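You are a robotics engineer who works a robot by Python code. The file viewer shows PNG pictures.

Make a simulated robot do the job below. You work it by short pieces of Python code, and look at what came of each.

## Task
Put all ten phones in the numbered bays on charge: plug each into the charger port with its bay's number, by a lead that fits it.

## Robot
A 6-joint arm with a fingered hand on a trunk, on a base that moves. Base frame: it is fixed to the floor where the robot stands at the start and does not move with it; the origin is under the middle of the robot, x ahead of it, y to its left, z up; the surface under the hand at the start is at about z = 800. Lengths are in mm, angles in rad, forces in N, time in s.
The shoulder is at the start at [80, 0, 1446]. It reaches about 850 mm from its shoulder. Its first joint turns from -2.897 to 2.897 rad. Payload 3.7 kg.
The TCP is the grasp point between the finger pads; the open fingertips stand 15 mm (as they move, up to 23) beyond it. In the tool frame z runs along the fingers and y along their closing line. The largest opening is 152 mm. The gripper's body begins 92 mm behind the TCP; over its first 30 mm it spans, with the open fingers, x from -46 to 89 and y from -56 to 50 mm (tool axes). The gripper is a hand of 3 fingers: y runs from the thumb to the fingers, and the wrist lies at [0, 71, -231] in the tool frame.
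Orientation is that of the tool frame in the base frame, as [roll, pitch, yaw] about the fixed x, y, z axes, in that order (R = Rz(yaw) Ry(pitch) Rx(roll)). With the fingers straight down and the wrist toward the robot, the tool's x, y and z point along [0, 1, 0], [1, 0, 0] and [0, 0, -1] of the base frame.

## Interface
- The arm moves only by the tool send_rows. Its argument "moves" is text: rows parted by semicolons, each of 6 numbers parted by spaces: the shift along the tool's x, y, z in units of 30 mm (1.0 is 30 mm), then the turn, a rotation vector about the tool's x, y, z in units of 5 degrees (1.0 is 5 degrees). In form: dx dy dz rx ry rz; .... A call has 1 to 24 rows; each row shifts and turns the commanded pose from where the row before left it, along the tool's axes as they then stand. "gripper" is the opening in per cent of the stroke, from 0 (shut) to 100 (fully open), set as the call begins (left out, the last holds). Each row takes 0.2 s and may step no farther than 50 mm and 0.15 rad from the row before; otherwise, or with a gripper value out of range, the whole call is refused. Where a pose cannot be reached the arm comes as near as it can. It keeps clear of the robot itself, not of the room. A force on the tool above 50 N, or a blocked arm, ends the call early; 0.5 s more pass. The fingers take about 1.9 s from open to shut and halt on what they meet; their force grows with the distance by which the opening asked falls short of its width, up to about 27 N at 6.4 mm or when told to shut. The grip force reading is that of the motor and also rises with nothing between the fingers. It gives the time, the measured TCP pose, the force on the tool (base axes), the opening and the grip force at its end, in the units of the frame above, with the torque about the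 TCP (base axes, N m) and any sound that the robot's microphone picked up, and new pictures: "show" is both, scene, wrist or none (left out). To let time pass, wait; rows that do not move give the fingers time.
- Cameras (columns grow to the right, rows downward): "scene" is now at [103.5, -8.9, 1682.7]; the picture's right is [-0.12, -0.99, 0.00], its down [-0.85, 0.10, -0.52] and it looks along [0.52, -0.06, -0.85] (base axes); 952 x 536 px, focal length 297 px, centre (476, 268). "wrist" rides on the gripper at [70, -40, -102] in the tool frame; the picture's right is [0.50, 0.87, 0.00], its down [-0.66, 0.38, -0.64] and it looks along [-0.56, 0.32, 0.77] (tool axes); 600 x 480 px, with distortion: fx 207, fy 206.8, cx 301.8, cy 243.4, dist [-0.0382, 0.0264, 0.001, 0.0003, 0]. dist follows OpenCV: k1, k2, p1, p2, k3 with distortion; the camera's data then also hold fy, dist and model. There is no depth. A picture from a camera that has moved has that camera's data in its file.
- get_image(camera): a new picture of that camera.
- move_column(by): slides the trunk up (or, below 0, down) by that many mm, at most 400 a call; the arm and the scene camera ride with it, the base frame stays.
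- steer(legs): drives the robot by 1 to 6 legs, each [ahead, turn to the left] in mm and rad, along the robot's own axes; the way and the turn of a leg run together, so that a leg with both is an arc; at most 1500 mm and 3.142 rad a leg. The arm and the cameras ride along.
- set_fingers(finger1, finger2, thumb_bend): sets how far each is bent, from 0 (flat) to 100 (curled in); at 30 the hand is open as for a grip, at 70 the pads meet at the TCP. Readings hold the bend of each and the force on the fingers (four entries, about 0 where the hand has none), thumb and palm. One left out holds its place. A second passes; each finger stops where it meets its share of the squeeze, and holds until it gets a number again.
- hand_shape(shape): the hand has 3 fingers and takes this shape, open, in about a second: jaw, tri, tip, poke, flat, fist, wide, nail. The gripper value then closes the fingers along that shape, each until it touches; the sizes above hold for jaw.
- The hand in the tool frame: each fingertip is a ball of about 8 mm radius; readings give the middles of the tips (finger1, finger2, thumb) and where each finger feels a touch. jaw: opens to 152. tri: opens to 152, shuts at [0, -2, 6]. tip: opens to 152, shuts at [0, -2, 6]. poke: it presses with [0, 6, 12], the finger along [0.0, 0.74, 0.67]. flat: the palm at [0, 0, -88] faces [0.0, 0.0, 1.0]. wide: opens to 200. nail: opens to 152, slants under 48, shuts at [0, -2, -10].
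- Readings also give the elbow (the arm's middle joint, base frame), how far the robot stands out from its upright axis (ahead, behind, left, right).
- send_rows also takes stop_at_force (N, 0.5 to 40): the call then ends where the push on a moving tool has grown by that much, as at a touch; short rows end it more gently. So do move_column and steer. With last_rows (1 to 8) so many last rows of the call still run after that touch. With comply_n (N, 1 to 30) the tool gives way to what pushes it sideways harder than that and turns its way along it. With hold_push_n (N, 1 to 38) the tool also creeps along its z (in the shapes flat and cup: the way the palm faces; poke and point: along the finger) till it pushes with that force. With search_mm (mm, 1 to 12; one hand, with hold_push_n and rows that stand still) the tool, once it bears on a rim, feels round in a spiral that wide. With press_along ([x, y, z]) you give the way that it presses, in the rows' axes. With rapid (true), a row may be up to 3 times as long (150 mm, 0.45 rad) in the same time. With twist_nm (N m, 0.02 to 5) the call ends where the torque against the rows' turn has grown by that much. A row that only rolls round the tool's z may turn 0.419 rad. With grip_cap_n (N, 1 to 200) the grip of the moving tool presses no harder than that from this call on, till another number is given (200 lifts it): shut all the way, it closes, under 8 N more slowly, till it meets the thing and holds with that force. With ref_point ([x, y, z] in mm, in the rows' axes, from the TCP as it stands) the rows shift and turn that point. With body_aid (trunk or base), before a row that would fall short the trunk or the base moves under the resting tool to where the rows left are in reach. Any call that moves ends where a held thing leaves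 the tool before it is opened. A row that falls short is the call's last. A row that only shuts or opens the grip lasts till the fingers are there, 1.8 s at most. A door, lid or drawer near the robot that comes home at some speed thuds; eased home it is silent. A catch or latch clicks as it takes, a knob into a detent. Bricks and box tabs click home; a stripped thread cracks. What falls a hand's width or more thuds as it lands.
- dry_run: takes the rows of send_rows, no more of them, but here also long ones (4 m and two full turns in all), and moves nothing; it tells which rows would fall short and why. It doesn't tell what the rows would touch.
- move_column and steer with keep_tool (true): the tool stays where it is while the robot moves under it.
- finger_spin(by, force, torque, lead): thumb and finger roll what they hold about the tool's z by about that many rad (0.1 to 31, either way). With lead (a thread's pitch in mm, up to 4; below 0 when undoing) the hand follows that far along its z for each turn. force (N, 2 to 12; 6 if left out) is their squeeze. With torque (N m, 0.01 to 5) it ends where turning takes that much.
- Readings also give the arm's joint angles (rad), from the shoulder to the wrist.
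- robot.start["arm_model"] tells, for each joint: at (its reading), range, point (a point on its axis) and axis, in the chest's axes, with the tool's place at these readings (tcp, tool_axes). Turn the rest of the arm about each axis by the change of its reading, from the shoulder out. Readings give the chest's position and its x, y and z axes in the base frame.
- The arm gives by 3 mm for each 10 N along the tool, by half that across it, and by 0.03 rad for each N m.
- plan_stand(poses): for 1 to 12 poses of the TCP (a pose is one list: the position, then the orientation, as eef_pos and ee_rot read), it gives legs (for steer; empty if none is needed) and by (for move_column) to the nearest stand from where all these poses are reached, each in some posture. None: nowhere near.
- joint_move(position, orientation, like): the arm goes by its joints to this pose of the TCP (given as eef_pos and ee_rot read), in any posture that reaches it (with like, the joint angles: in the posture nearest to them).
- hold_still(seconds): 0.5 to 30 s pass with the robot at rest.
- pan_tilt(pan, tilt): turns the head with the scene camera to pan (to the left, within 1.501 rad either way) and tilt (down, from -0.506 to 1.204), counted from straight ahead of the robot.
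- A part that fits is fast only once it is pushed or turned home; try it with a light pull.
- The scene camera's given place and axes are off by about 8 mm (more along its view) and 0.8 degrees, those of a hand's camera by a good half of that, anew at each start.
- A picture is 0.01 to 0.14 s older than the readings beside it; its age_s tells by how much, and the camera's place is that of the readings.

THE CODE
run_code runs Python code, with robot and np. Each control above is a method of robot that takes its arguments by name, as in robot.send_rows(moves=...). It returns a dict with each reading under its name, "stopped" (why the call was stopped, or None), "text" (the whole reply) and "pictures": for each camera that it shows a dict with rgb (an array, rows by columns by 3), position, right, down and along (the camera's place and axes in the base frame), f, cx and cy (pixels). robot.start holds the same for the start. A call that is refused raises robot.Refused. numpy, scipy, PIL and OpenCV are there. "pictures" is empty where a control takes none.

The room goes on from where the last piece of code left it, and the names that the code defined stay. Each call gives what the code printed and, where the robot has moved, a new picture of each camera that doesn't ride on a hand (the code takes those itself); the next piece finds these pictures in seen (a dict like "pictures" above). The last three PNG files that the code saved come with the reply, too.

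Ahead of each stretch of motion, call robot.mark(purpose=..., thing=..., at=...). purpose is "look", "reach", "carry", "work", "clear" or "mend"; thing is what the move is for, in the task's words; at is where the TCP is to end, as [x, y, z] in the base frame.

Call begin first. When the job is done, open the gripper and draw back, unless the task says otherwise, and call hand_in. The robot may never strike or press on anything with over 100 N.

Request:
begin()

```text
The code runs in /workdir/runs/start0.
t: 0.0
eef_pos: [529.4, -86.5, 923.6]
ee_rot: [-3.141, 0.0, 1.569]
contact_force: [0.2, -0.2, 0.4]
torque: [-0.01, 0.02, 0.01]
gripper_width: 152.1
finger_force: 0.1
shape: jaw
bend: [30.0, 30.0, 30.0]
finger forces: [0.1, 0.0, 0.0, 0.0, 0.0, 0.1]
fingertips: [[73.4, 41.8, 5.5], [-73.2, 42.7, 6.6], [-0.3, -84.6, 6.1]]
joint angles: [0.162, 0.867, 0.0, 0.454, -0.115, -2.011, -0.175]
elbow: [358.7, -45.0, 1252.8]
trunk travel left (down, up): [-807.0, 33.0]
robot x, y, heading: [0.5, 1.2, -0.002]
stands out: [656.0, 268.0, 304.0, 304.0]
chest position: [0.4, -0.3, 1446.6]
chest axes: [[1.0, 0.0, 0.0], [0.0, 1.0, 0.0], [0.0, 0.0, 1.0]]
head pan, tilt: [-0.119, 1.019]
at 0 s; pictures: scene
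```

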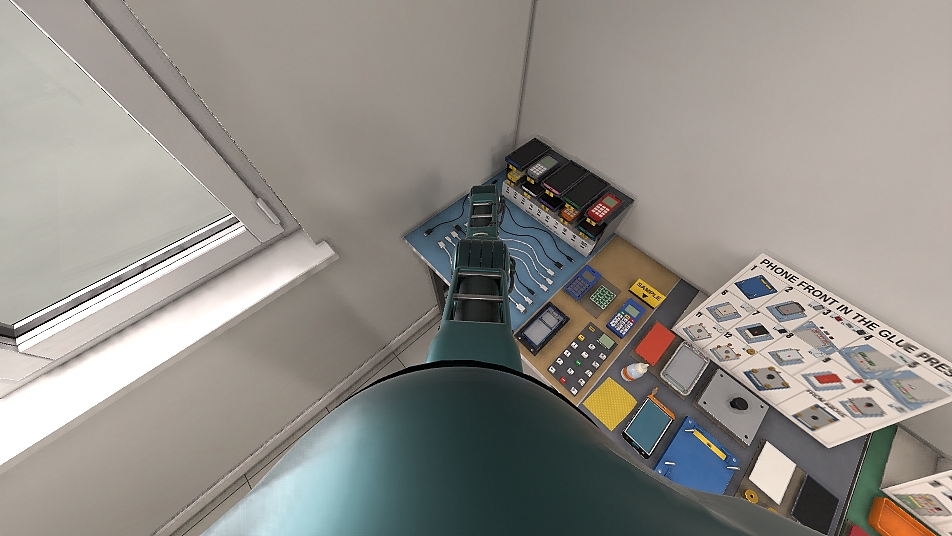

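```python
from PIL import Image
import cv2, json
print({k:v for k,v in robot.start.items() if k not in('pictures','text')})
s=robot.get_image(camera='scene'); w=robot.get_image(camera='wrist')
print(s.keys()); print({k:v for k,v in s.items() if k!='pictures'})
print({k:v for k,v in w.items() if k!='pictures'})
```

```text
{'stopped': None, 't': 0.0, 'eef_pos': [529.4, -86.5, 923.6], 'ee_rot': [-3.141, 0.0, 1.569], 'contact_force': [0.2, -0.2, 0.4], 'torque': [-0.01, 0.02, 0.01], 'gripper_width': 152.1, 'finger_force': 0.1, 'shape': 'jaw', 'bend': [30.0, 30.0, 30.0], 'finger forces': [0.1, 0.0, 0.0, 0.0, 0.0, 0.1], 'fingertips': [[73.4, 41.8, 5.5], [-73.2, 42.7, 6.6], [-0.3, -84.6, 6.1]], 'joint angles': [0.162, 0.867, 0.0, 0.454, -0.115, -2.011, -0.175], 'elbow': [358.7, -45.0, 1252.8], 'trunk travel left (down, up)': [-807.0, 33.0], 'robot x, y, heading': [0.5, 1.2, -0.002], 'stands out': [656.0, 268.0, 304.0, 304.0], 'chest position': [0.4, -0.3, 1446.6], 'chest axes': [[1.0, 0.0, 0.0], [0.0, 1.0, 0.0], [0.0, 0.0, 1.0]], 'head pan, tilt': [-0.119, 1.019], 'arm_model': {'at': [0.16284, 0.86673, 0.0, 0.45431, -0.11537, -2.0101, -0.17436], 'range': [[-2.86234, 2.86234], [-1.15192, 2.16421], [0.0, 0.0], [0.03491, 2.56563], [-2.86234, 2.86234], [-2.00713, 0.95993], [-3.00197, 3.00197]], 'point': [[79.9, 0.0, 98.3], [79.9, 0.0, 0.1], [157.0, -12.6, -66.2], [359.1, -45.8, -194.1], [430.6, -57.6, -248.8], [600.7, -85.5, -292.8], [555.7, -85.5, -346.4]], 'axis': [[0.0, 0.0, -1.0], [-0.1621, -0.9868, 0.0], [0.0, 0.0, 0.0], [-0.1621, -0.9868, 0.0], [0.9562, -0.1571, -0.2471], [-0.1329, -0.9848, 0.1115], [-0.6427, 0.0, -0.7661]], 'slides': [False, False, False, False, False, False, False], 'tcp': [530.0, -85.5, -523.3], 'tool_axes': [[0.0, 1.0, 0.0], [1.0, 0.0, 0.0001], [0.0001,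 0.0, -1.0]]}}
dict_keys(['stopped', 'text', 'taken', 'pictures'])
{'stopped': None, 'text': 'taken', 'taken': ''}
{'stopped': None, 'text': 'taken', 'taken': ''}
at 0 s; pictures: none, as the robot has not moved
```

```python
S=s['pictures']['scene']; W=w['pictures']['wrist']
print({k:v for k,v in S.items() if k!='rgb'}); print({k:v for k,v in W.items() if k!='rgb'})
def save(img,name,box=None,z=1):
    im=Image.fromarray(np.asarray(img).astype(np.uint8))
    if box: im=im.crop(box)
    if z!=1: im=im.resize((int(im.width*z),int(im.height*z)),Image.BICUBIC)
    im.save(name)
save(S['rgb'],'a.png',(390,120,670,340),5)
save(W['rgb'],'b.png',None,2)
```

```text
{'position': array([ 103.5,   -8.9, 1682.7]), 'right': array([-0.1188, -0.9929,  0.    ]), 'down': array([-0.846 ,  0.1012, -0.5235]), 'along': array([ 0.5198, -0.0622, -0.852 ]), 'f': 297.2, 'cx': 476.0, 'cy': 268.0, 'age_s': 0.038}
{'position': array([ 491. ,  -15.6, 1023.5]), 'right': array([8.660e-01, 4.999e-01, 4.000e-04]), 'down': array([ 0.3829, -0.6636,  0.6427]), 'along': array([ 0.3215, -0.5565, -0.7661]), 'f': 207.0, 'cx': 301.8, 'cy': 243.4, 'fy': 206.8, 'dist': array([-0.0382,  0.0264,  0.001 ,  0.0003,  0.    ]), 'model': 'radial', 'age_s': 0.04}
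at 0 s; pictures: a.png, b.png
```

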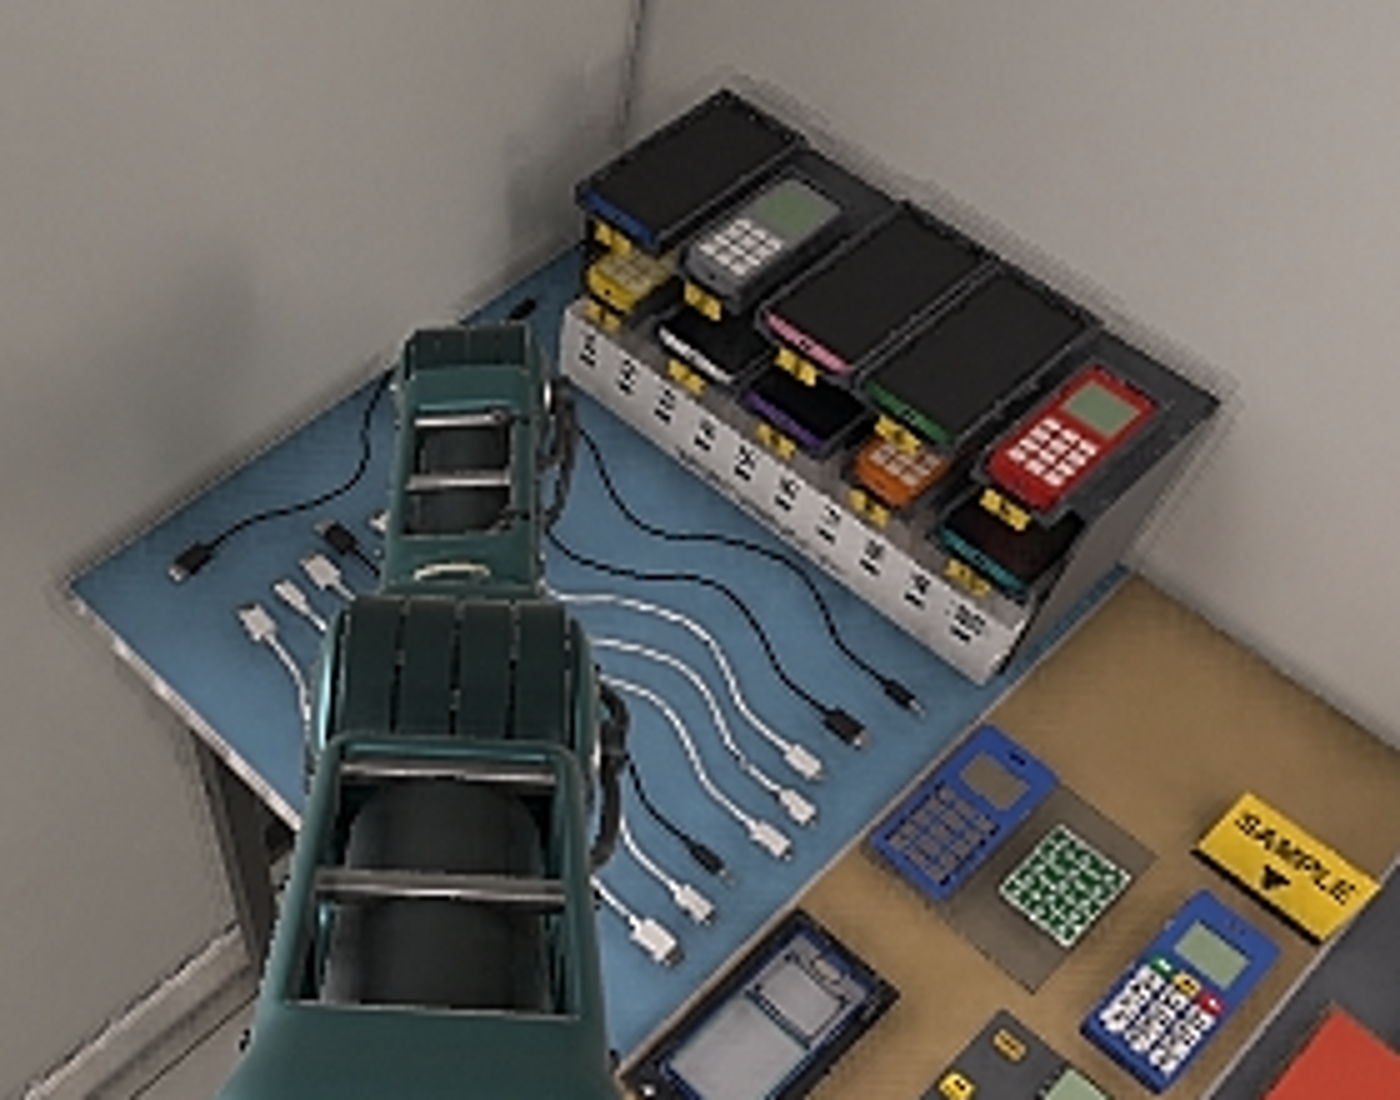

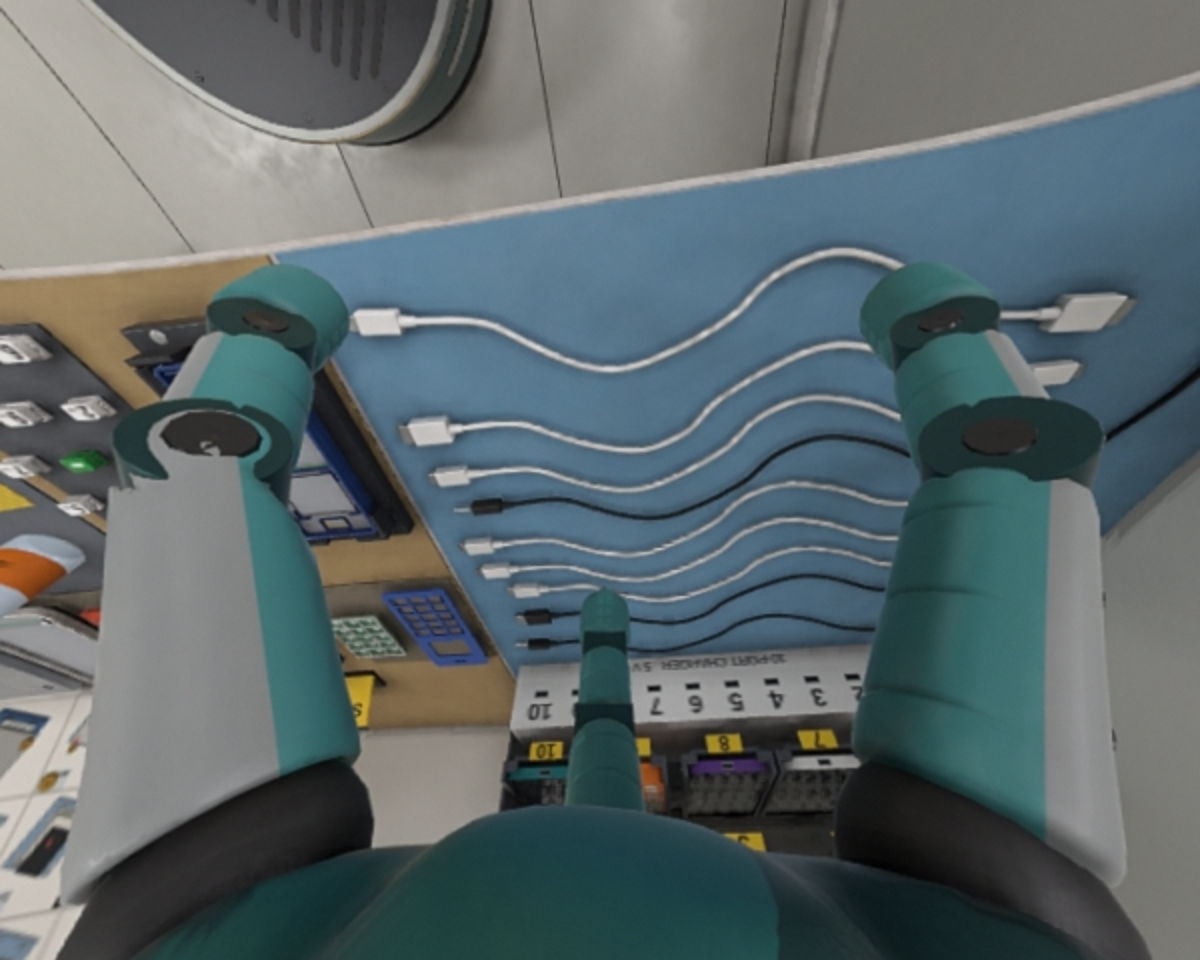

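```python
from scipy.spatial.transform import Rotation as Rot
np.set_printoptions(precision=2,suppress=True,linewidth=160)
def camR(C): 
    R=np.array([C['right'],C['down'],C['along']],float).T
    U,_,Vt=np.linalg.svd(R); return U@Vt
def Kof(C): return np.array([[C['f'],0,C['cx']],[0,C.get('fy',C['f']),C['cy']],[0,0,1.]])
def ray(C,u,v):
    d=C.get('dist',None)
    p=cv2.undistortPointsIter(np.array([[[u,v]]],float),Kof(C),np.array(d,float) if d is not None else np.zeros(5),None,None,(3,50,1e-9))[0,0]
    r=camR(C)@np.array([p[0],p[1],1.]); return r/np.linalg.norm(r)
def onz(C,u,v,z):
    r=ray(C,u,v); p=np.array(C['position'],float); return p+r*(z-p[2])/r[2]
def proj(C,P):
    P=np.atleast_2d(np.array(P,float)); q=(P-np.array(C['position']))@camR(C)
    x=q[:,0]/q[:,2]; y=q[:,1]/q[:,2]
    d=C.get('dist',None)
    if d is not None:
        r2=x*x+y*y; k=1+d[0]*r2+d[1]*r2*r2+d[4]*r2**3
        x,y=x*k+2*d[2]*x*y+d[3]*(r2+2*x*x), y*k+d[2]*(r2+2*y*y)+2*d[3]*x*y
    return np.stack([C['f']*x+C['cx'],C.get('fy',C['f'])*y+C['cy']],1)
def tri(obs):
    A=np.zeros((3,3));b=np.zeros(3)
    for C,u,v in obs:
        r=ray(C,u,v);M=np.eye(3)-np.outer(r,r);A+=M;b+=M@np.array(C['position'])
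    P=np.linalg.solve(A,b); return P,[float(np.linalg.norm(proj(C,P)[0]-[u,v])) for C,u,v in obs]
S0,W0=S,W
def sc(x,y): return (390+x/5-.5,120+y/5-.5)
for n,(x,y) in dict(matFL=(70,590),rackFR=(985,685),rackBR=(1130,565),matR=(620,1070),fe=(300,830)).items(): print(n,onz(S,*sc(x,y),800))
for n,(x,y) in dict(matFR=(272,258),fe1=(700,180),fe2=(1190,80),rackFR=(517,668),rackF=(865,647)).items(): print(n,onz(W,x/2-.5,y/2-.5,800))
for n,a,b in [('port10',(960,632),(541,694)),('lab10',(968,575),(545,750)),('lab8',(777,437),(724,743)),('lab7',(686,374),(818,739)),('plug9',(900,692),(538,644)),('plug2',(655,938),(432,431)),('plug1L',(255,622),(1088,312))]:
    print(n,tri([(S,*sc(*a)),(W,b[0]/2-.5,b[1]/2-.5)]))
save(np.rot90(W['rgb'],2),'b.png',(140,40,420,260),5)
```

```text
matFL [806.3  178.67 800.  ]
rackFR [ 643.   -470.84  800.  ]
rackBR [ 735.31 -613.04  800.  ]
matR [ 393.99 -159.61  800.  ]
fe [584.    23.39 800.  ]
matFR [ 372.2  -132.27  800.  ]
fe1 [532.86  -4.51 800.  ]
fe2 [673.52 101.48 800.  ]
rackFR [ 631.64 -455.76  800.  ]
rackF [ 933.58 -230.67  800.  ]
port10 (array([ 667.38, -453.26,  825.24]), [1.457769973928651, 2.383423354740268])
lab10 (array([ 675.06, -444.13,  881.71]), [1.599979411640476, 2.8187565048368204])
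lab8 (array([ 822.66, -349.08,  876.13]), [0.6553839282476651, 1.3263286660884128])
lab7 (array([ 895.54, -296.51,  875.21]), [0.2883997361396451, 0.6442203214017174])
plug9 (array([ 640.82, -409.93,  794.8 ]), [1.6096571939040054, 2.6939001410609613])
plug2 (array([ 470.48, -192.76,  805.99]), [1.8585329107310442, 4.847919479050216])
plug1L (array([768.25,  50.51, 782.21]), [1.9877437285819377, 7.817403249995073])
at 0 s; pictures: b.png
```

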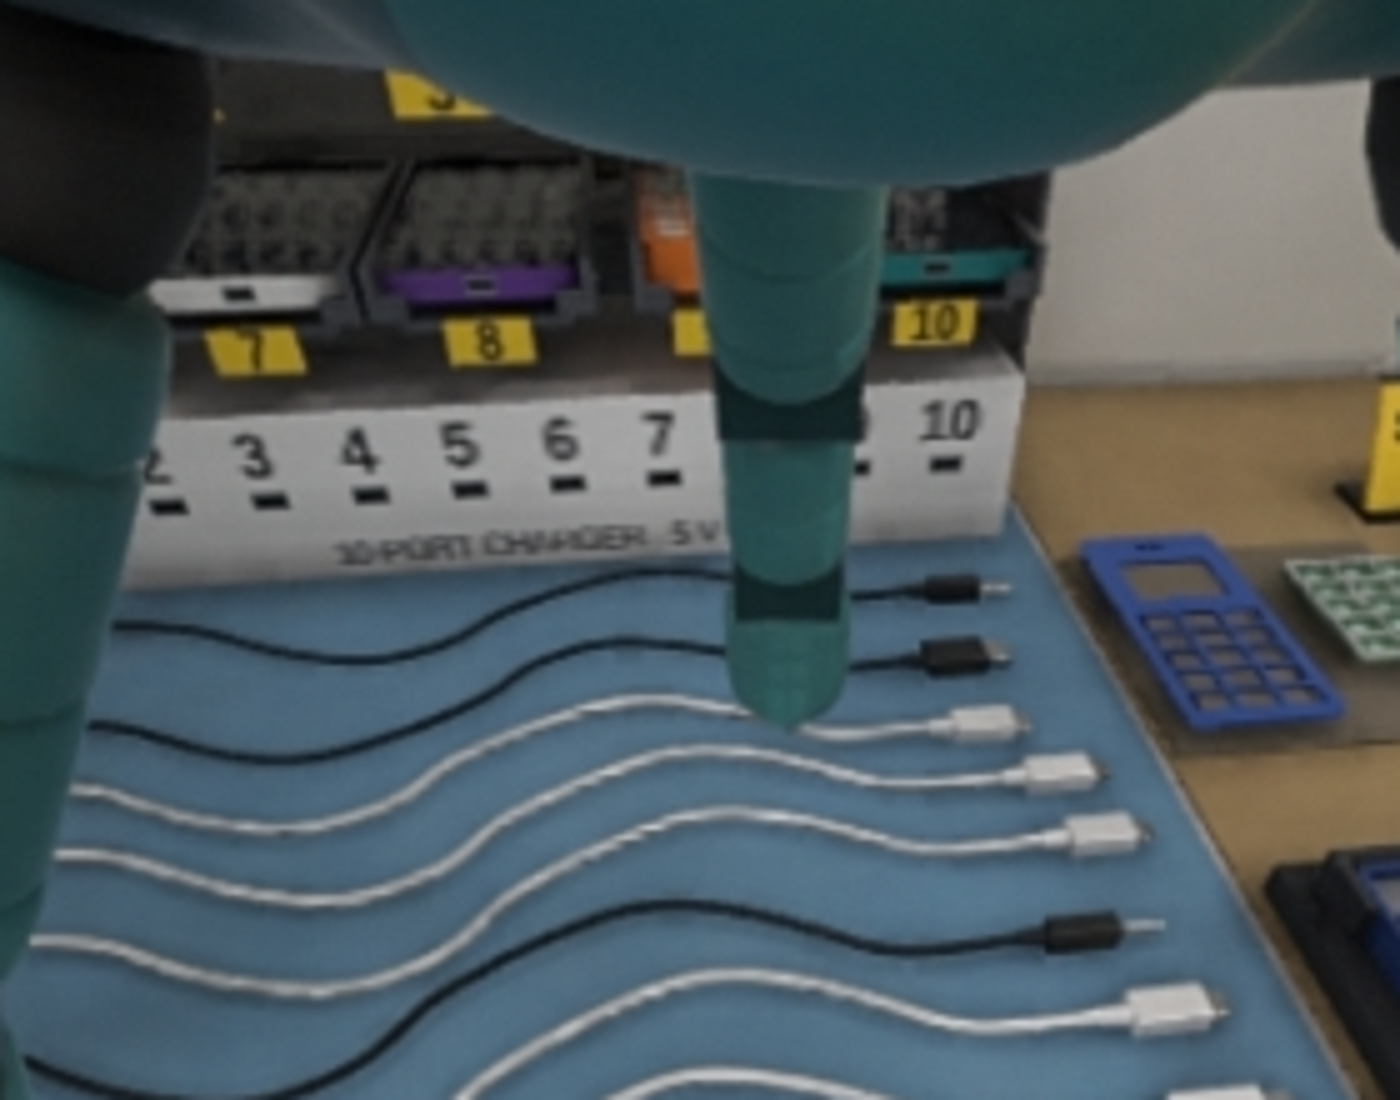

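```python
AM=robot.start['arm_model']
q0=np.array(AM['at']); QR=np.array(AM['range']); JP=np.array(AM['point']); JA=np.array(AM['axis'],float)
TCP0=np.array(AM['tcp']); TA0=np.array(AM['tool_axes'],float).T
def rv(v): return Rot.from_rotvec(v).as_matrix()
def fk(q,pts=False):
    R=np.eye(3);t=np.zeros(3);P=[]
    for i in range(7):
        P.append(R@JP[i]+t)
        if i==2: continue
        Ri=rv(JA[i]/np.linalg.norm(JA[i])*(q[i]-q0[i])); ti=JP[i]-Ri@JP[i]
        t=R@ti+t; R=R@Ri
    return (R@TCP0+t,R@TA0,np.array(P)) if pts else (R@TCP0+t,R@TA0)
th=np.radians(-52.3)
Fv=np.array([np.cos(th),np.sin(th),0]);Lv=np.array([-np.sin(th),np.cos(th),0]);Uv=np.array([0,0,1.])
B=np.stack([Fv,Lv,Uv],1)   # bench -> base
g_t=np.array([-np.sqrt(3)/2,.5,0]); l_t=np.array([.5,np.sqrt(3)/2,0]); z_t=np.array([0,0,1.])
def Rtool(yaw,tau):
    # bench frame; yaw of plug direction (0 = to the rack), tau tilt from vertical, camera behind
    f=np.array([np.cos(yaw),np.sin(yaw),0]);l=np.array([-np.sin(yaw),np.cos(yaw),0]);u=Uv
    z=np.sin(tau)*f-np.cos(tau)*u; g=np.cos(tau)*f+np.sin(tau)*u
    return np.stack([g,l,z],1)@np.stack([g_t,l_t,z_t],0)
def pose6(p,R): return list(map(float,B@np.array(p,float)))+list(map(float,Rot.from_matrix(B@R).as_euler('xyz')))
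def endstand(legs,x=0,y=0,h=0):
    for d,t in legs:
        if abs(t)<1e-6: x+=d*np.cos(h);y+=d*np.sin(h)
        else: x+=d/t*(np.sin(h+t)-np.sin(h)); y-=d/t*(np.cos(h+t)-np.cos(h)); h+=t
    return (B.T@[x,y,0])[:2],np.degrees(h-th)
for a in (735,800,860,920):
  for tau in (35,):
    ps=[pose6([a,b,z],Rtool(0,np.radians(tau))) for b in (250,660) for z in (835,960)]
    try:
        r=robot.plan_stand(poses=ps); print(a,tau,r['text']); 
        if r.get('legs') is not None: print(endstand(r['legs']))
    except Exception as e: print(a,e)
print(np.linalg.norm(JP[3]-JP[1]),np.linalg.norm(JP[5]-JP[3]))
```

```text
735 35 legs: None
by: None
800 35 legs: None
by: None
860 35 legs: None
by: None
920 35 legs: None
by: None
343.1674809768548 263.9854920256036
at 0 s; pictures: scene
```

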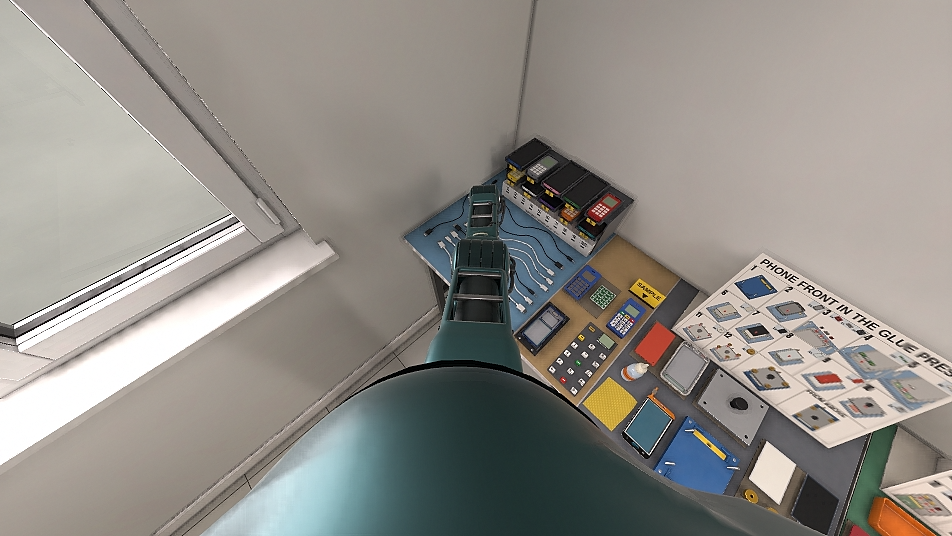

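```python
def ps_(ps,tag):
    try:
        r=robot.plan_stand(poses=ps)
        print(tag,r.get('legs'),r.get('by'), endstand(r['legs']) if r.get('legs') is not None else '')
    except Exception as e: print(tag,e)
for tau in (20,35,50,65):
  for b in (250,450,660):
    ps_([pose6([735,b,835],Rtool(0,np.radians(tau)))],(tau,b))
for a in (600,680,780,850): ps_([pose6([a,400,900],Rtool(0,np.radians(45)))],('a',a))
```

```text
(20, 250) [[0.0, -0.244], [309.2, 0.0], [0.0, 0.244]] -100.0 (array([242.59, 191.72]), np.float64(52.3))
(20, 450) [[0.0, 0.166], [456.2, 0.0], [0.0, -0.166]] -100.0 (array([215.5 , 402.09]), np.float64(52.3))
(20, 660) [[0.0, 0.166], [456.2, 0.0], [0.0, -0.166]] -100.0 (array([215.5 , 402.09]), np.float64(52.3))
(35, 250) [[0.0, -0.588], [270.4, 0.0], [0.0, 0.588]] -100.0 (array([256.26,  86.29]), np.float64(52.3))
(35, 450) [[375.0, 0.0]] -100.0 (array([229.32, 296.71]), np.float64(52.3))
(35, 660) [[450.0, 0.0], [0.0, -0.262]] -100.0 (array([275.19, 356.05]), np.float64(37.28850576757243))
(50, 250) [[0.0, -0.464], [167.7, 0.0], [0.0, 0.464]] -200.0 (array([151.09,  72.76]), np.float64(52.3))
(50, 450) [[300.0, 0.0]] -200.0 (array([183.46, 237.37]), np.float64(52.3))
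(50, 660) [[0.0, 0.166], [456.2, 0.0], [0.0, -0.166]] -200.0 (array([215.5 , 402.09]), np.float64(52.3))
(65, 250) [[0.0, -0.464], [167.7, 0.0], [0.0, 0.464]] -200.0 (array([151.09,  72.76]), np.float64(52.3))
(65, 450) [[225.0, 0.0]] -300.0 (array([137.59, 178.03]), np.float64(52.3))
(65, 660) [[375.0, 0.0]] -300.0 (array([229.32, 296.71]), np.float64(52.3))
('a', 600) [[225.0, 0.0]] -100.0 (array([137.59, 178.03]), np.float64(52.3))
('a', 680) [[0.0, -0.321], [237.2, 0.0], [0.0, 0.321]] -100.0 (array([196.86, 132.32]), np.float64(52.3))
('a', 780) [[0.0, -0.244], [309.2, 0.0], [0.0, 0.244]] -100.0 (array([242.59, 191.72]), np.float64(52.3))
('a', 850) [[375.0, 0.0]] -200.0 (array([229.32, 296.71]), np.float64(52.3))
at 0 s; pictures: scene
```

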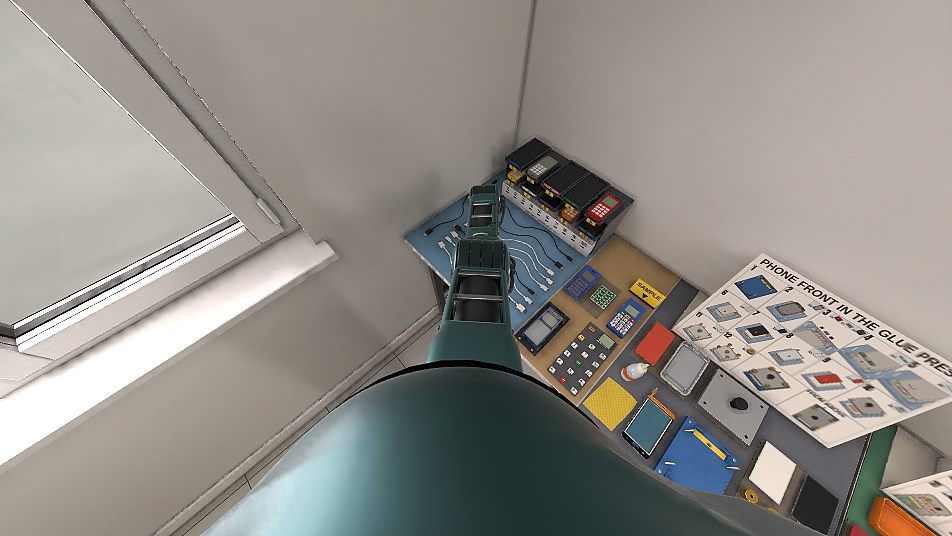

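```python
for z in (150,250,350):
    print(z,[onz(W0,x/2,y/2,z)[:2].round() for x,y in [(85,0),(200,95),(300,138),(350,142),(400,125),(440,70),(455,0)]])
robot.mark(purpose='look',thing='bench and the room under it',at=[529,-86,924])
r=robot.pan_tilt(pan=-1.45,tilt=1.2); S1=r['pictures']['scene']; print(r['text'])
```

```text
150 [array([-168., -259.]), array([ -64., -281.]), array([  62., -256.]), array([ 131., -220.]), array([ 197., -157.]), array([236., -65.]), array([238.,  11.])]
250 [array([ -92., -231.]), array([  -1., -251.]), array([ 111., -228.]), array([ 172., -196.]), array([ 230., -141.]), array([265., -59.]), array([267.,   8.])]
350 [array([ -17., -204.]), array([  63., -221.]), array([ 160., -201.]), array([ 214., -173.]), array([ 264., -125.]), array([294., -53.]), array([296.,   5.])]
t: 1.9
eef_pos: [529.4, -86.5, 923.6]
ee_rot: [-3.141, 0.0, 1.569]
contact_force: [-0.1, 0.5, 0.1]
torque: [0.0, 0.01, 0.03]
gripper_width: 152.1
finger_force: 0.1
shape: jaw
bend: [30.0, 30.0, 30.0]
finger forces: [0.0, 0.0, 0.0, 0.0, 0.1, 0.1]
fingertips: [[73.4, 41.8, 5.5], [-73.2, 42.7, 6.6], [-0.3, -84.6, 6.1]]
joint angles: [0.162, 0.867, 0.0, 0.454, -0.115, -2.011, -0.175]
elbow: [358.7, -45.0, 1252.8]
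trunk travel left (down, up): [-807.0, 33.0]
robot x, y, heading: [0.5, 1.2, -0.002]
stands out: [656.0, 268.0, 304.0, 304.0]
chest position: [0.4, -0.4, 1446.6]
chest axes: [[1.0, 0.0, -0.0001], [0.0, 1.0, 0.0], [0.0001, 0.0, 1.0]]
head pan, tilt: [-1.452, 1.199]
at 2 s; pictures: scene
```

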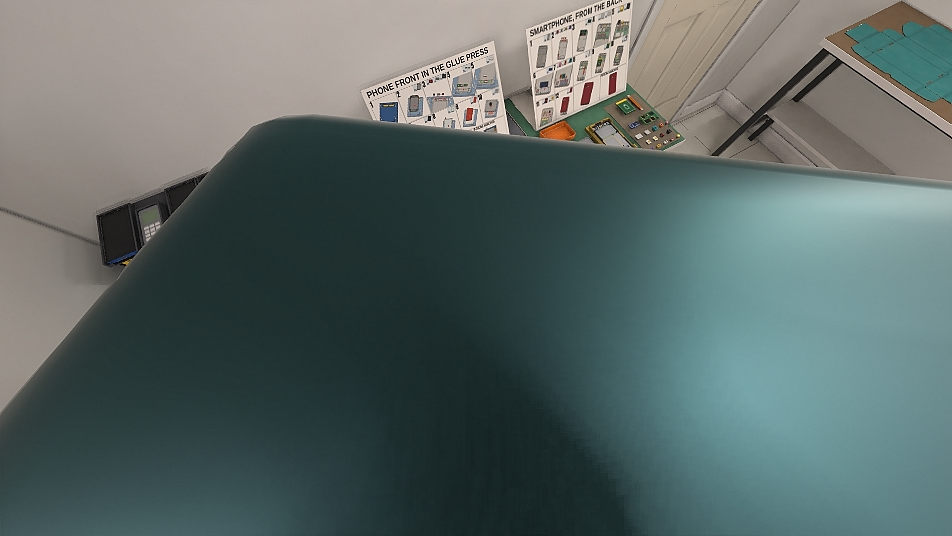

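```python
save(S1['rgb'],'a.png',(660,0,952,200),4)
g=(255*(S0['rgb']/255.)**0.6)
save(g,'b.png',(360,210,520,400),6)
print({k:v for k,v in S1.items() if k!='rgb'})
```

```text
{'position': array([  37.3,  -59.4, 1670.6]), 'right': array([-0.99, -0.12,  0.  ]), 'down': array([-0.11,  0.93, -0.36]), 'along': array([ 0.04, -0.36, -0.93]), 'f': 297.2, 'cx': 476.0, 'cy': 268.0, 'age_s': 0.031}
at 2 s; pictures: a.png, b.png
```

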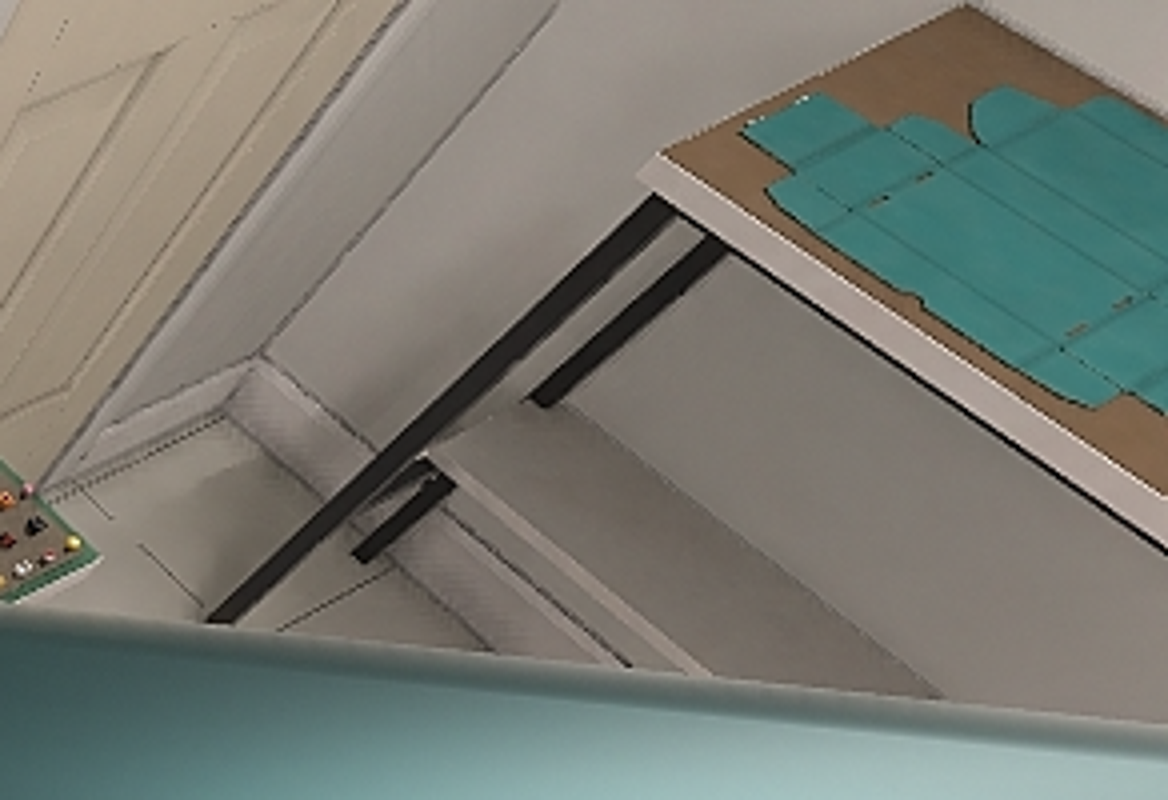

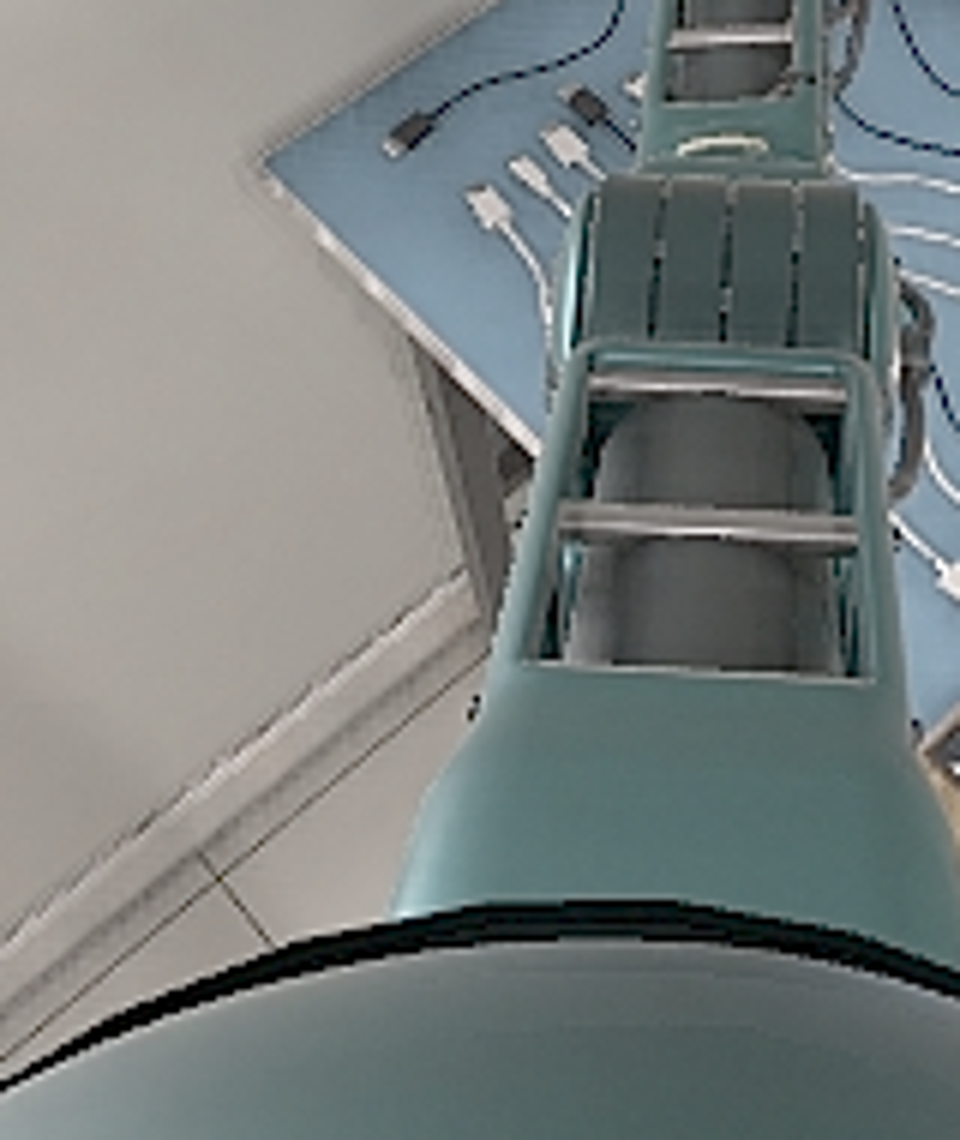

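```python
def bn(p): return B.T@np.array(p)
for u,v in [(440,317),(360,378),(180,532)]: print('skirt',bn(onz(S0,u,v,0)))
# wall plane b=bw
def onb(C,u,v,bw):
    r=B.T@ray(C,u,v);p=B.T@np.array(C['position']);return p+r*(bw-p[1])/r[1]
def ona(C,u,v,aw):
    r=B.T@ray(C,u,v);p=B.T@np.array(C['position']);return p+r*(aw-p[0])/r[0]
for bw in (760,790):
    p=onb(S0,325,241,bw); print('sill at wall',p,'front',bn(onz(S0,338,255,p[2])),bn(onz(S0,0,467,p[2])), 'handle',onb(S0,258,198,bw),onb(S0,278,222,bw))
from scipy.optimize import least_squares
FREE=[0,1,3,4,5,6]
def ik(p,R,qi,n=60):
    q=np.array(qi,float).copy()
    for it in range(n):
        pp,RR,P=fk(q,True)
        e=np.r_[(p-pp)/200,Rot.from_matrix(R@RR.T).as_rotvec()]
        if np.linalg.norm(e)<1e-4: break
        J=np.zeros((6,6));Rr=np.eye(3);k=0
        for i in range(7):
            if i==2: continue
            ax=Rr@JA[i]; J[:3,k]=np.cross(ax,pp-P[i])/200;J[3:,k]=ax;k+=1
            Rr=Rr@rv(JA[i]/np.linalg.norm(JA[i])*(q[i]-q0[i]))
        dq=np.linalg.solve(J.T@J+1e-4*np.eye(6),J.T@e); m=np.abs(dq).max()
        if m>.3: dq*=.3/m
        q[FREE]+=dq; q=np.clip(q,QR[:,0],QR[:,1])
    return q,np.linalg.norm(e)
def margin(q): return np.min(np.minimum(q-QR[:,0],QR[:,1]-q)[FREE])
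def ikb(p,R,stand,zc,qi=None,hd=0):
    Rh=rv([0,0,hd]); pc=Rh.T@(np.array(p,float)-[stand[0],stand[1],zc]); Rc=Rh.T@R
    best=None
    for qs in ([qi] if qi is not None else [[0,.5,0,1,0,-1,0],[0,.5,0,1,1,-1,0],[0,.5,0,1,-1,-1,0]]):
        q,e=ik(pc,Rc,qs)
        if best is None or e<best[1]-1e-3: best=(q,e)
        if e<1e-3: break
    return best
tau=np.radians(35)
tests={'R1':([420,250,810],-90),'R9':([715,250,810],-90),'L1':([420,680,810],90),'L9':([715,680,810],90),'P1':([735,665,835],0),'P10':([735,250,835],0),'U1':([735,650,965],0),'U5':([735,270,965],0),'P5':([735,460,835],0),'N':([430,740,810],180)}
for st,zc in [((120,430),1200),((200,430),1250),((200,430),1350)]:
    print(st,zc)
    for k,(p,y) in tests.items():
        q,e=ikb(p,Rtool(np.radians(y),tau),st,zc); print('  ',k,q,round(e,3))
```

```text
skirt [397.11 718.49   0.  ]
skirt [-142.57  755.6     0.  ]
skirt [-1045.92   756.13     0.  ]
sill at wall [121.83 760.   981.92] front [122.87 689.56 981.92] [-614.3   711.36  981.92] handle [  60.27  760.   1199.39] [  59.04  760.   1118.69]
sill at wall [124.09 790.   951.16] front [125.18 716.47 951.16] [-644.34  739.22  951.16] handle [  59.82  790.   1178.18] [  58.54  790.   1093.94]
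(120, 430) 1200
   R1 [-0.11  0.22  0.    2.29 -1.46 -2.01 -0.61] 1.571
   R9 [ 0.13  1.09  0.    0.42 -0.28 -2.01  0.52] 0.01
   L1 [-0.75 -0.08  0.    2.44 -0.26 -1.78 -1.81] 0.0
   L9 [-0.31  0.61  0.    1.39 -0.   -1.38 -2.12] 0.0
   P1 [-0.6   0.79  0.    1.15 -0.67 -2.01 -0.54] 0.042
   P10 [ 0.27  0.56  0.    1.6  -0.52 -1.76 -1.33] 0.0
   U1 [-0.59  0.94  0.    1.37 -0.86 -2.01 -0.87] 0.46
   U5 [ 0.22  0.77  0.    1.76 -0.62 -2.01 -1.52] 0.122
   P5 [-0.21  0.54  0.    1.63 -0.69 -1.99 -1.  ] 0.0
   N [-0.64  0.45  0.    1.7   0.61 -1.85  3.  ] 0.205
(200, 430) 1250
   R1 [ 0.01 -0.15  0.    2.56 -0.95 -2.01 -0.19] 1.421
   R9 [ 0.14  0.67  0.    1.14 -0.37 -2.01  0.38] 0.538
   L1 [-1.08 -0.33  0.    2.43 -0.42 -1.63 -1.48] 0.0
   L9 [-0.37  0.35  0.    1.66 -0.04 -1.38 -2.06] 0.0
   P1 [-0.7   0.54  0.    1.44 -0.69 -2.01 -0.48] 0.181
   P10 [ 0.33  0.29  0.    1.85 -0.5  -1.72 -1.37] 0.0
   U1 [-0.71  0.7   0.    1.72 -0.98 -2.01 -0.92] 0.657
   U5 [ 0.27  0.51  0.    2.08 -0.61 -2.01 -1.59] 0.178
   P5 [-0.25  0.27  0.    1.88 -0.7  -2.   -0.95] 0.0
   N [-0.78  0.23  0.    1.84  0.55 -1.73  3.  ] 0.269
(200, 430) 1350
   R1 [ 0.35 -0.24  0.    2.   -0.46 -2.01  0.16] 0.329
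   R9 [ 0.15  0.77  0.    0.51 -0.27 -1.84  0.56] 0.0
   L1 [-1.08 -0.39  0.    2.09 -0.44 -1.25 -1.31] 0.0
   L9 [-0.37  0.31  0.    1.33 -0.05 -1.02 -2.04] 0.0
   P1 [-0.7   0.51  0.    1.1  -0.59 -1.83 -0.25] 0.0
   P10 [ 0.33  0.22  0.    1.56 -0.5  -1.4  -1.2 ] 0.0
   U1 [-0.68  0.54  0.    1.56 -0.74 -2.01 -0.6 ] 0.31
   U5 [ 0.27  0.32  0.    1.93 -0.53 -1.84 -1.39] 0.0
   P5 [-0.25  0.19  0.    1.59 -0.63 -1.72 -0.72] 0.0
   N [-0.78  0.17  0.    1.54  0.55 -1.42  3.  ] 0.055
at 2 s; pictures: none, as the robot has not moved
```

```python
def brief(r):
    print({k:r[k] for k in ('stopped','t','bend','fingertips','finger forces','gripper_width','finger_force','shape')})
def rz(r): return [(round(float(np.hypot(t[0],t[1])*np.sign(np.dot(t[:2],d))),1),t[2]) for t,d in zip(r['fingertips'],[(.866,.5),(-.866,.5),(0,-1)])]
robot.mark(purpose='look',thing='finger shapes for pinching a plug',at=[529,-86,924])
ims=[];FS=[]
for f1,f2,t in [(55,10,100),(100,0,62)]:
    r=robot.set_fingers(finger1=f1,finger2=f2,thumb_bend=t); brief(r); print(rz(r))
    C=robot.get_image(camera='wrist')['pictures']['wrist']; ims.append(C['rgb']); FS.append((r,C))
save(np.hstack(ims),'a.png',None,1.5)
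```

```text
{'stopped': None, 't': 3.1, 'bend': [51.0, 10.0, 80.0], 'fingertips': [[38.6, 22.1, 9.5], [-92.7, 53.6, -6.5], [-1.0, -3.2, -2.0]], 'finger forces': [0.0, 0.0, 0.0, 0.1, 0.0, 0.0], 'gripper_width': 32.0, 'finger_force': 0.1, 'shape': 'fingers'}
[(44.5, 9.5), (107.1, -6.5), (3.4, -2.0)]
{'stopped': None, 't': 4.4, 'bend': [84.0, 0.0, 62.0], 'fingertips': [[-9.9, -6.6, -17.4], [-100.1, 58.2, -13.1], [0.2, -22.2, 4.8]], 'finger forces': [0.0, 0.0, 0.0, 0.0, 0.1, 0.1], 'gripper_width': 16.9, 'finger_force': 0.0, 'shape': 'fingers'}
[(-11.9, -17.4), (115.8, -13.1), (22.2, 4.8)]
at 4 s; pictures: scene, a.png
```

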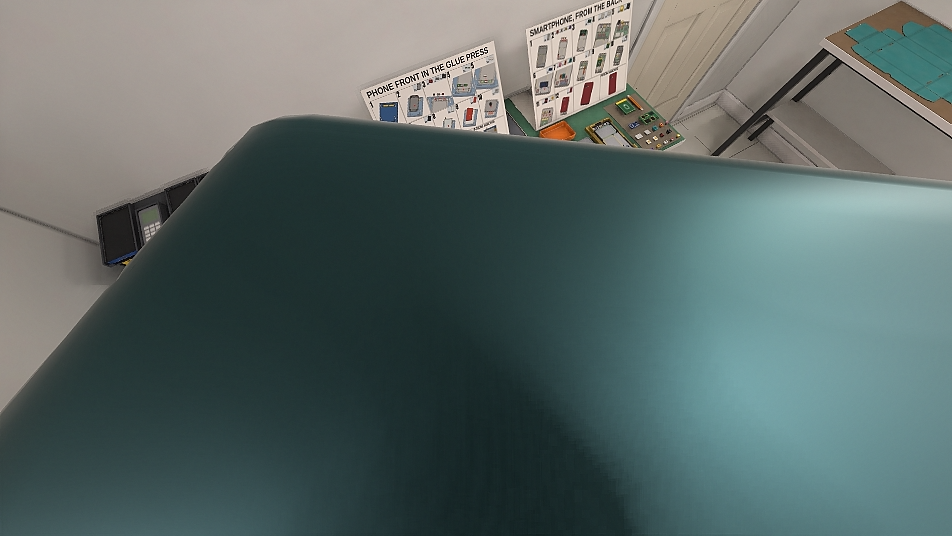

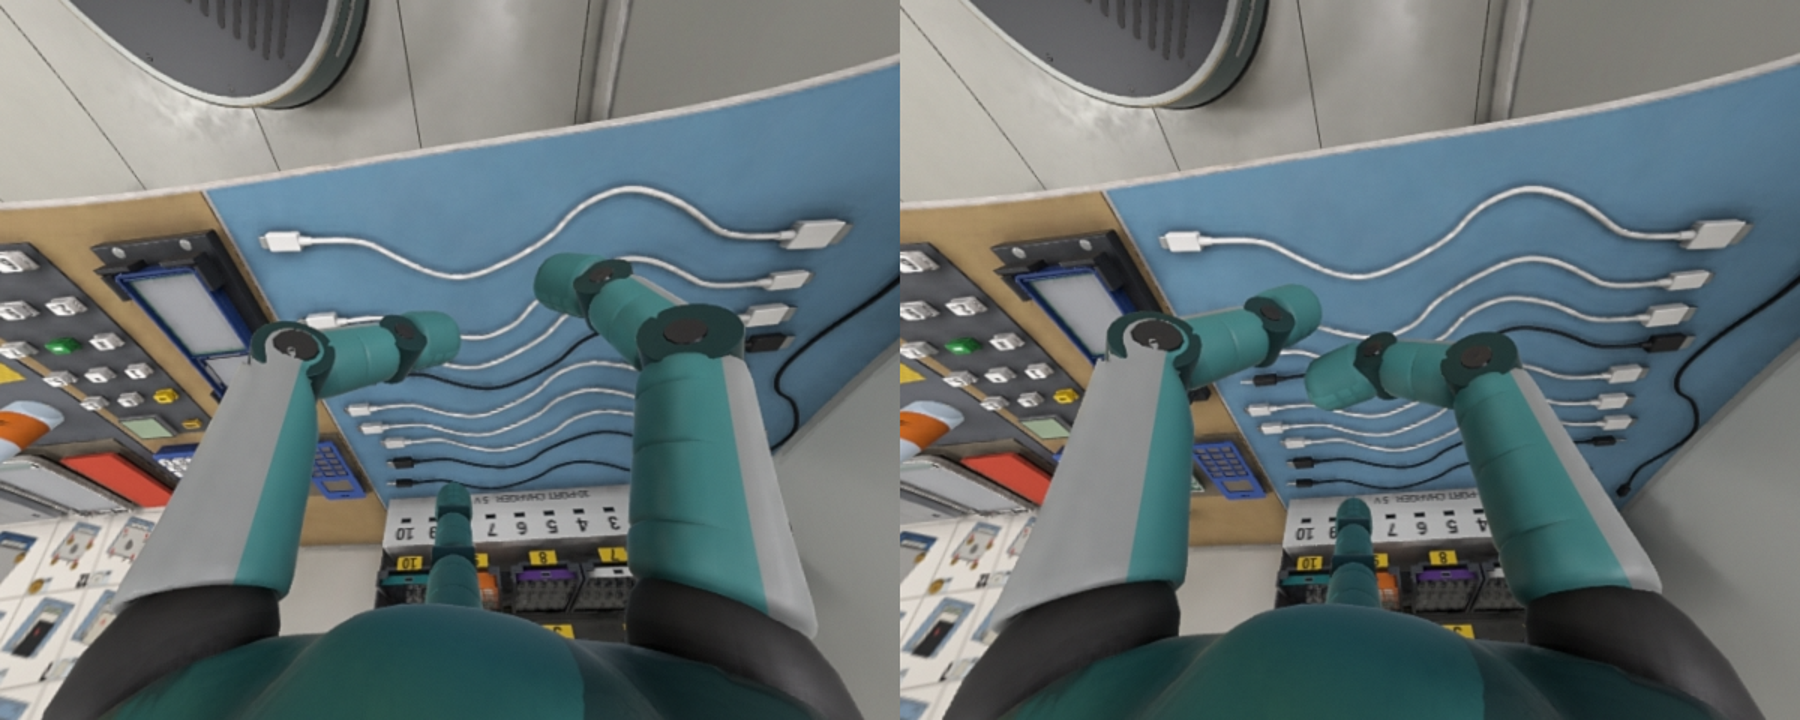

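```python
r=robot.hold_still(seconds=0.5); brief(r); print(rz(r))
C=robot.get_image(camera='wrist')['pictures']['wrist']; FS.append((r,C))
def Tof(r): return np.array(r['eef_pos'],float),Rot.from_euler('xyz',r['ee_rot']).as_matrix()
p,R=Tof(r)
print('cam in tool',R.T@(np.array(C['position'])-p),'\n',R.T@camR(C))
CT=dict(C); CT['position']=R.T@(np.array(C['position'])-p); M=R.T@camR(C); CT['right'],CT['down'],CT['along']=M.T
def fplane(u,v,k,off):
    d=np.array([(.866,.5,0),(-.866,.5,0),(0,-1,0)][k]); n=np.cross([0,0,1],d); n*=np.sign(n@CT['position'])
    rr=ray(CT,u,v); P=CT['position']+rr*(off-n@CT['position'])/(n@rr); return np.array([P@d,P[2]]).round(1)
print('f1 30',fplane(1000/2,436/2,0,10),fplane(940/2,320/2,0,9))
print('th 30',fplane(210/2,434/2,2,10),fplane(265/2,320/2,2,9))
print('f1 51',fplane(686/1.5,333/1.5,0,10),fplane(597/1.5,276/1.5,0,9))
print('th 80',fplane(294/1.5,345/1.5,2,10),fplane(399/1.5,331/1.5,2,9))
print('f1 84',fplane(576/1.5,355/1.5,0,10),fplane(472/1.5,352/1.5,0,9))
print('th 62',fplane(256/1.5,334/1.5,2,10),fplane(371/1.5,313/1.5,2,9))
im=C['rgb'].copy(); im=cv2.resize(im,None,fx=2,fy=2,interpolation=cv2.INTER_CUBIC)
for t in r['fingertips']:
    u,v=proj(CT,t)[0]; d=np.linalg.norm(np.array(t)-CT['position']); cv2.circle(im,(int(u*2+1),int(v*2+1)),int(2*207*8/d),(255,0,0),1)
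save(im,'a.png')
```

```text
{'stopped': None, 't': 4.9, 'bend': [95.0, 0.0, 62.0], 'fingertips': [[-19.5, -10.9, -35.6], [-100.1, 58.2, -13.1], [0.2, -24.1, 6.1]], 'finger forces': [0.1, 0.0, 0.0, 0.1, 0.0, 0.0], 'gripper_width': 33.2, 'finger_force': 0.1, 'shape': 'fingers'}
[(-22.3, -35.6), (115.8, -13.1), (24.1, 6.1)]
cam in tool [ 70.83 -38.59 -99.88] 
 [[ 0.5  -0.66 -0.56]
 [ 0.87  0.38  0.32]
 [-0.   -0.64  0.77]]
f1 30 [ 76.9 -47.9] [ 89.4 -11.5]
Traceback (most recent call last):
  File "code10", line 12, in <module>
    print('th 30',fplane(210/2,434/2,2,10),fplane(265/2,320/2,2,9))
                  ~~~~~~^^^^^^^^^^^^^^^^^^
  File "code10", line 9, in fplane
    d=np.array([(.866,.5,0),(-.866,.5,0),(0,-1,0)][k]); n=np.cross([0,0,1],d); n*=np.sign(n@CT['position'])
                                                                               ^^^^^^^^^^^^^^^^^^^^^^^^^^^^
numpy._core._exceptions._UFuncOutputCastingError: Cannot cast ufunc 'multiply' output from dtype('float64') to dtype('int64') with casting rule 'same_kind'
at 5 s; pictures: scene
```

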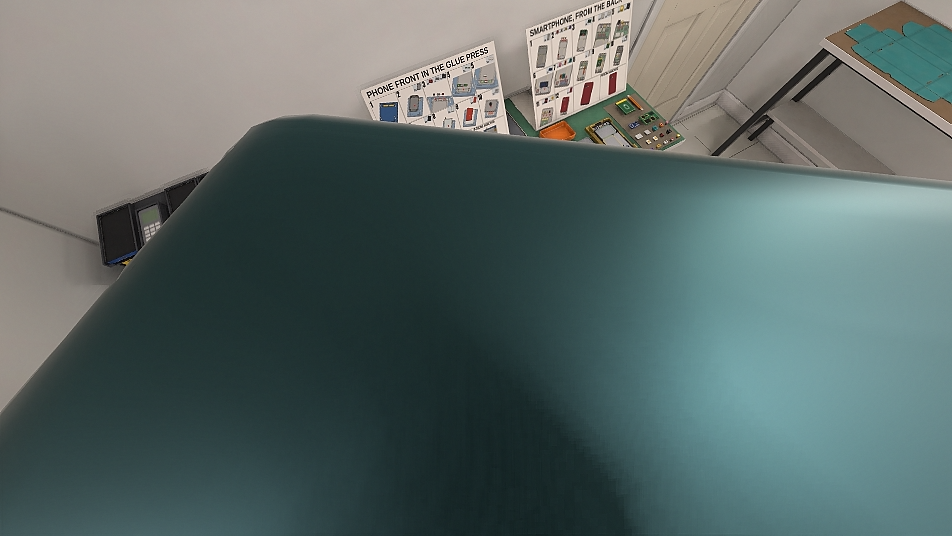

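```python
def fplane(u,v,k,off):
    d=np.array([(.866,.5,0),(-.866,.5,0),(0,-1.,0)][k]); n=np.cross([0,0,1.],d); n=n*np.sign(n@CT['position'])
    rr=ray(CT,u,v); P=CT['position']+rr*(off-n@CT['position'])/(n@rr); return np.array([P@d,P[2]]).round(1)
print('f1 30',fplane(1000/2,436/2,0,10),fplane(940/2,320/2,0,9))
print('th 30',fplane(210/2,434/2,2,10),fplane(265/2,320/2,2,9))
print('f1 51',fplane(686/1.5,333/1.5,0,10),fplane(597/1.5,276/1.5,0,9))
print('th 80',fplane(294/1.5,345/1.5,2,10),fplane(399/1.5,331/1.5,2,9))
print('f1 84',fplane(576/1.5,355/1.5,0,10),fplane(472/1.5,352/1.5,0,9))
print('th 62',fplane(256/1.5,334/1.5,2,10),fplane(371/1.5,313/1.5,2,9))
im=C['rgb'].copy(); im=cv2.resize(im,None,fx=2,fy=2,interpolation=cv2.INTER_CUBIC)
for t in r['fingertips']:
    u,v=proj(CT,t)[0]; d=np.linalg.norm(np.array(t)-CT['position']); cv2.circle(im,(int(u*2+1),int(v*2+1)),int(2*207*8/d),(255,0,0),1)
save(im,'a.png')
save(np.rot90(FS[1][1]['rgb'],2),'b.png',(10,170,160,350),7)
save(np.rot90(FS[1][1]['rgb'],2),'c.png',(300,140,450,340),6)
```

```text
f1 30 [ 76.9 -47.9] [ 89.4 -11.5]
th 30 [ 74.4 -45.6] [87.4 -8.9]
f1 51 [ 67.8 -43.4] [61.8 -4.7]
th 80 [ 50.3 -36.1] [24.4 -9.1]
f1 84 [ 45.1 -36.9] [ 15.4 -15.2]
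th 62 [ 58.9 -37.4] [35.4 -6.1]
at 5 s; pictures: a.png, b.png, c.png
```

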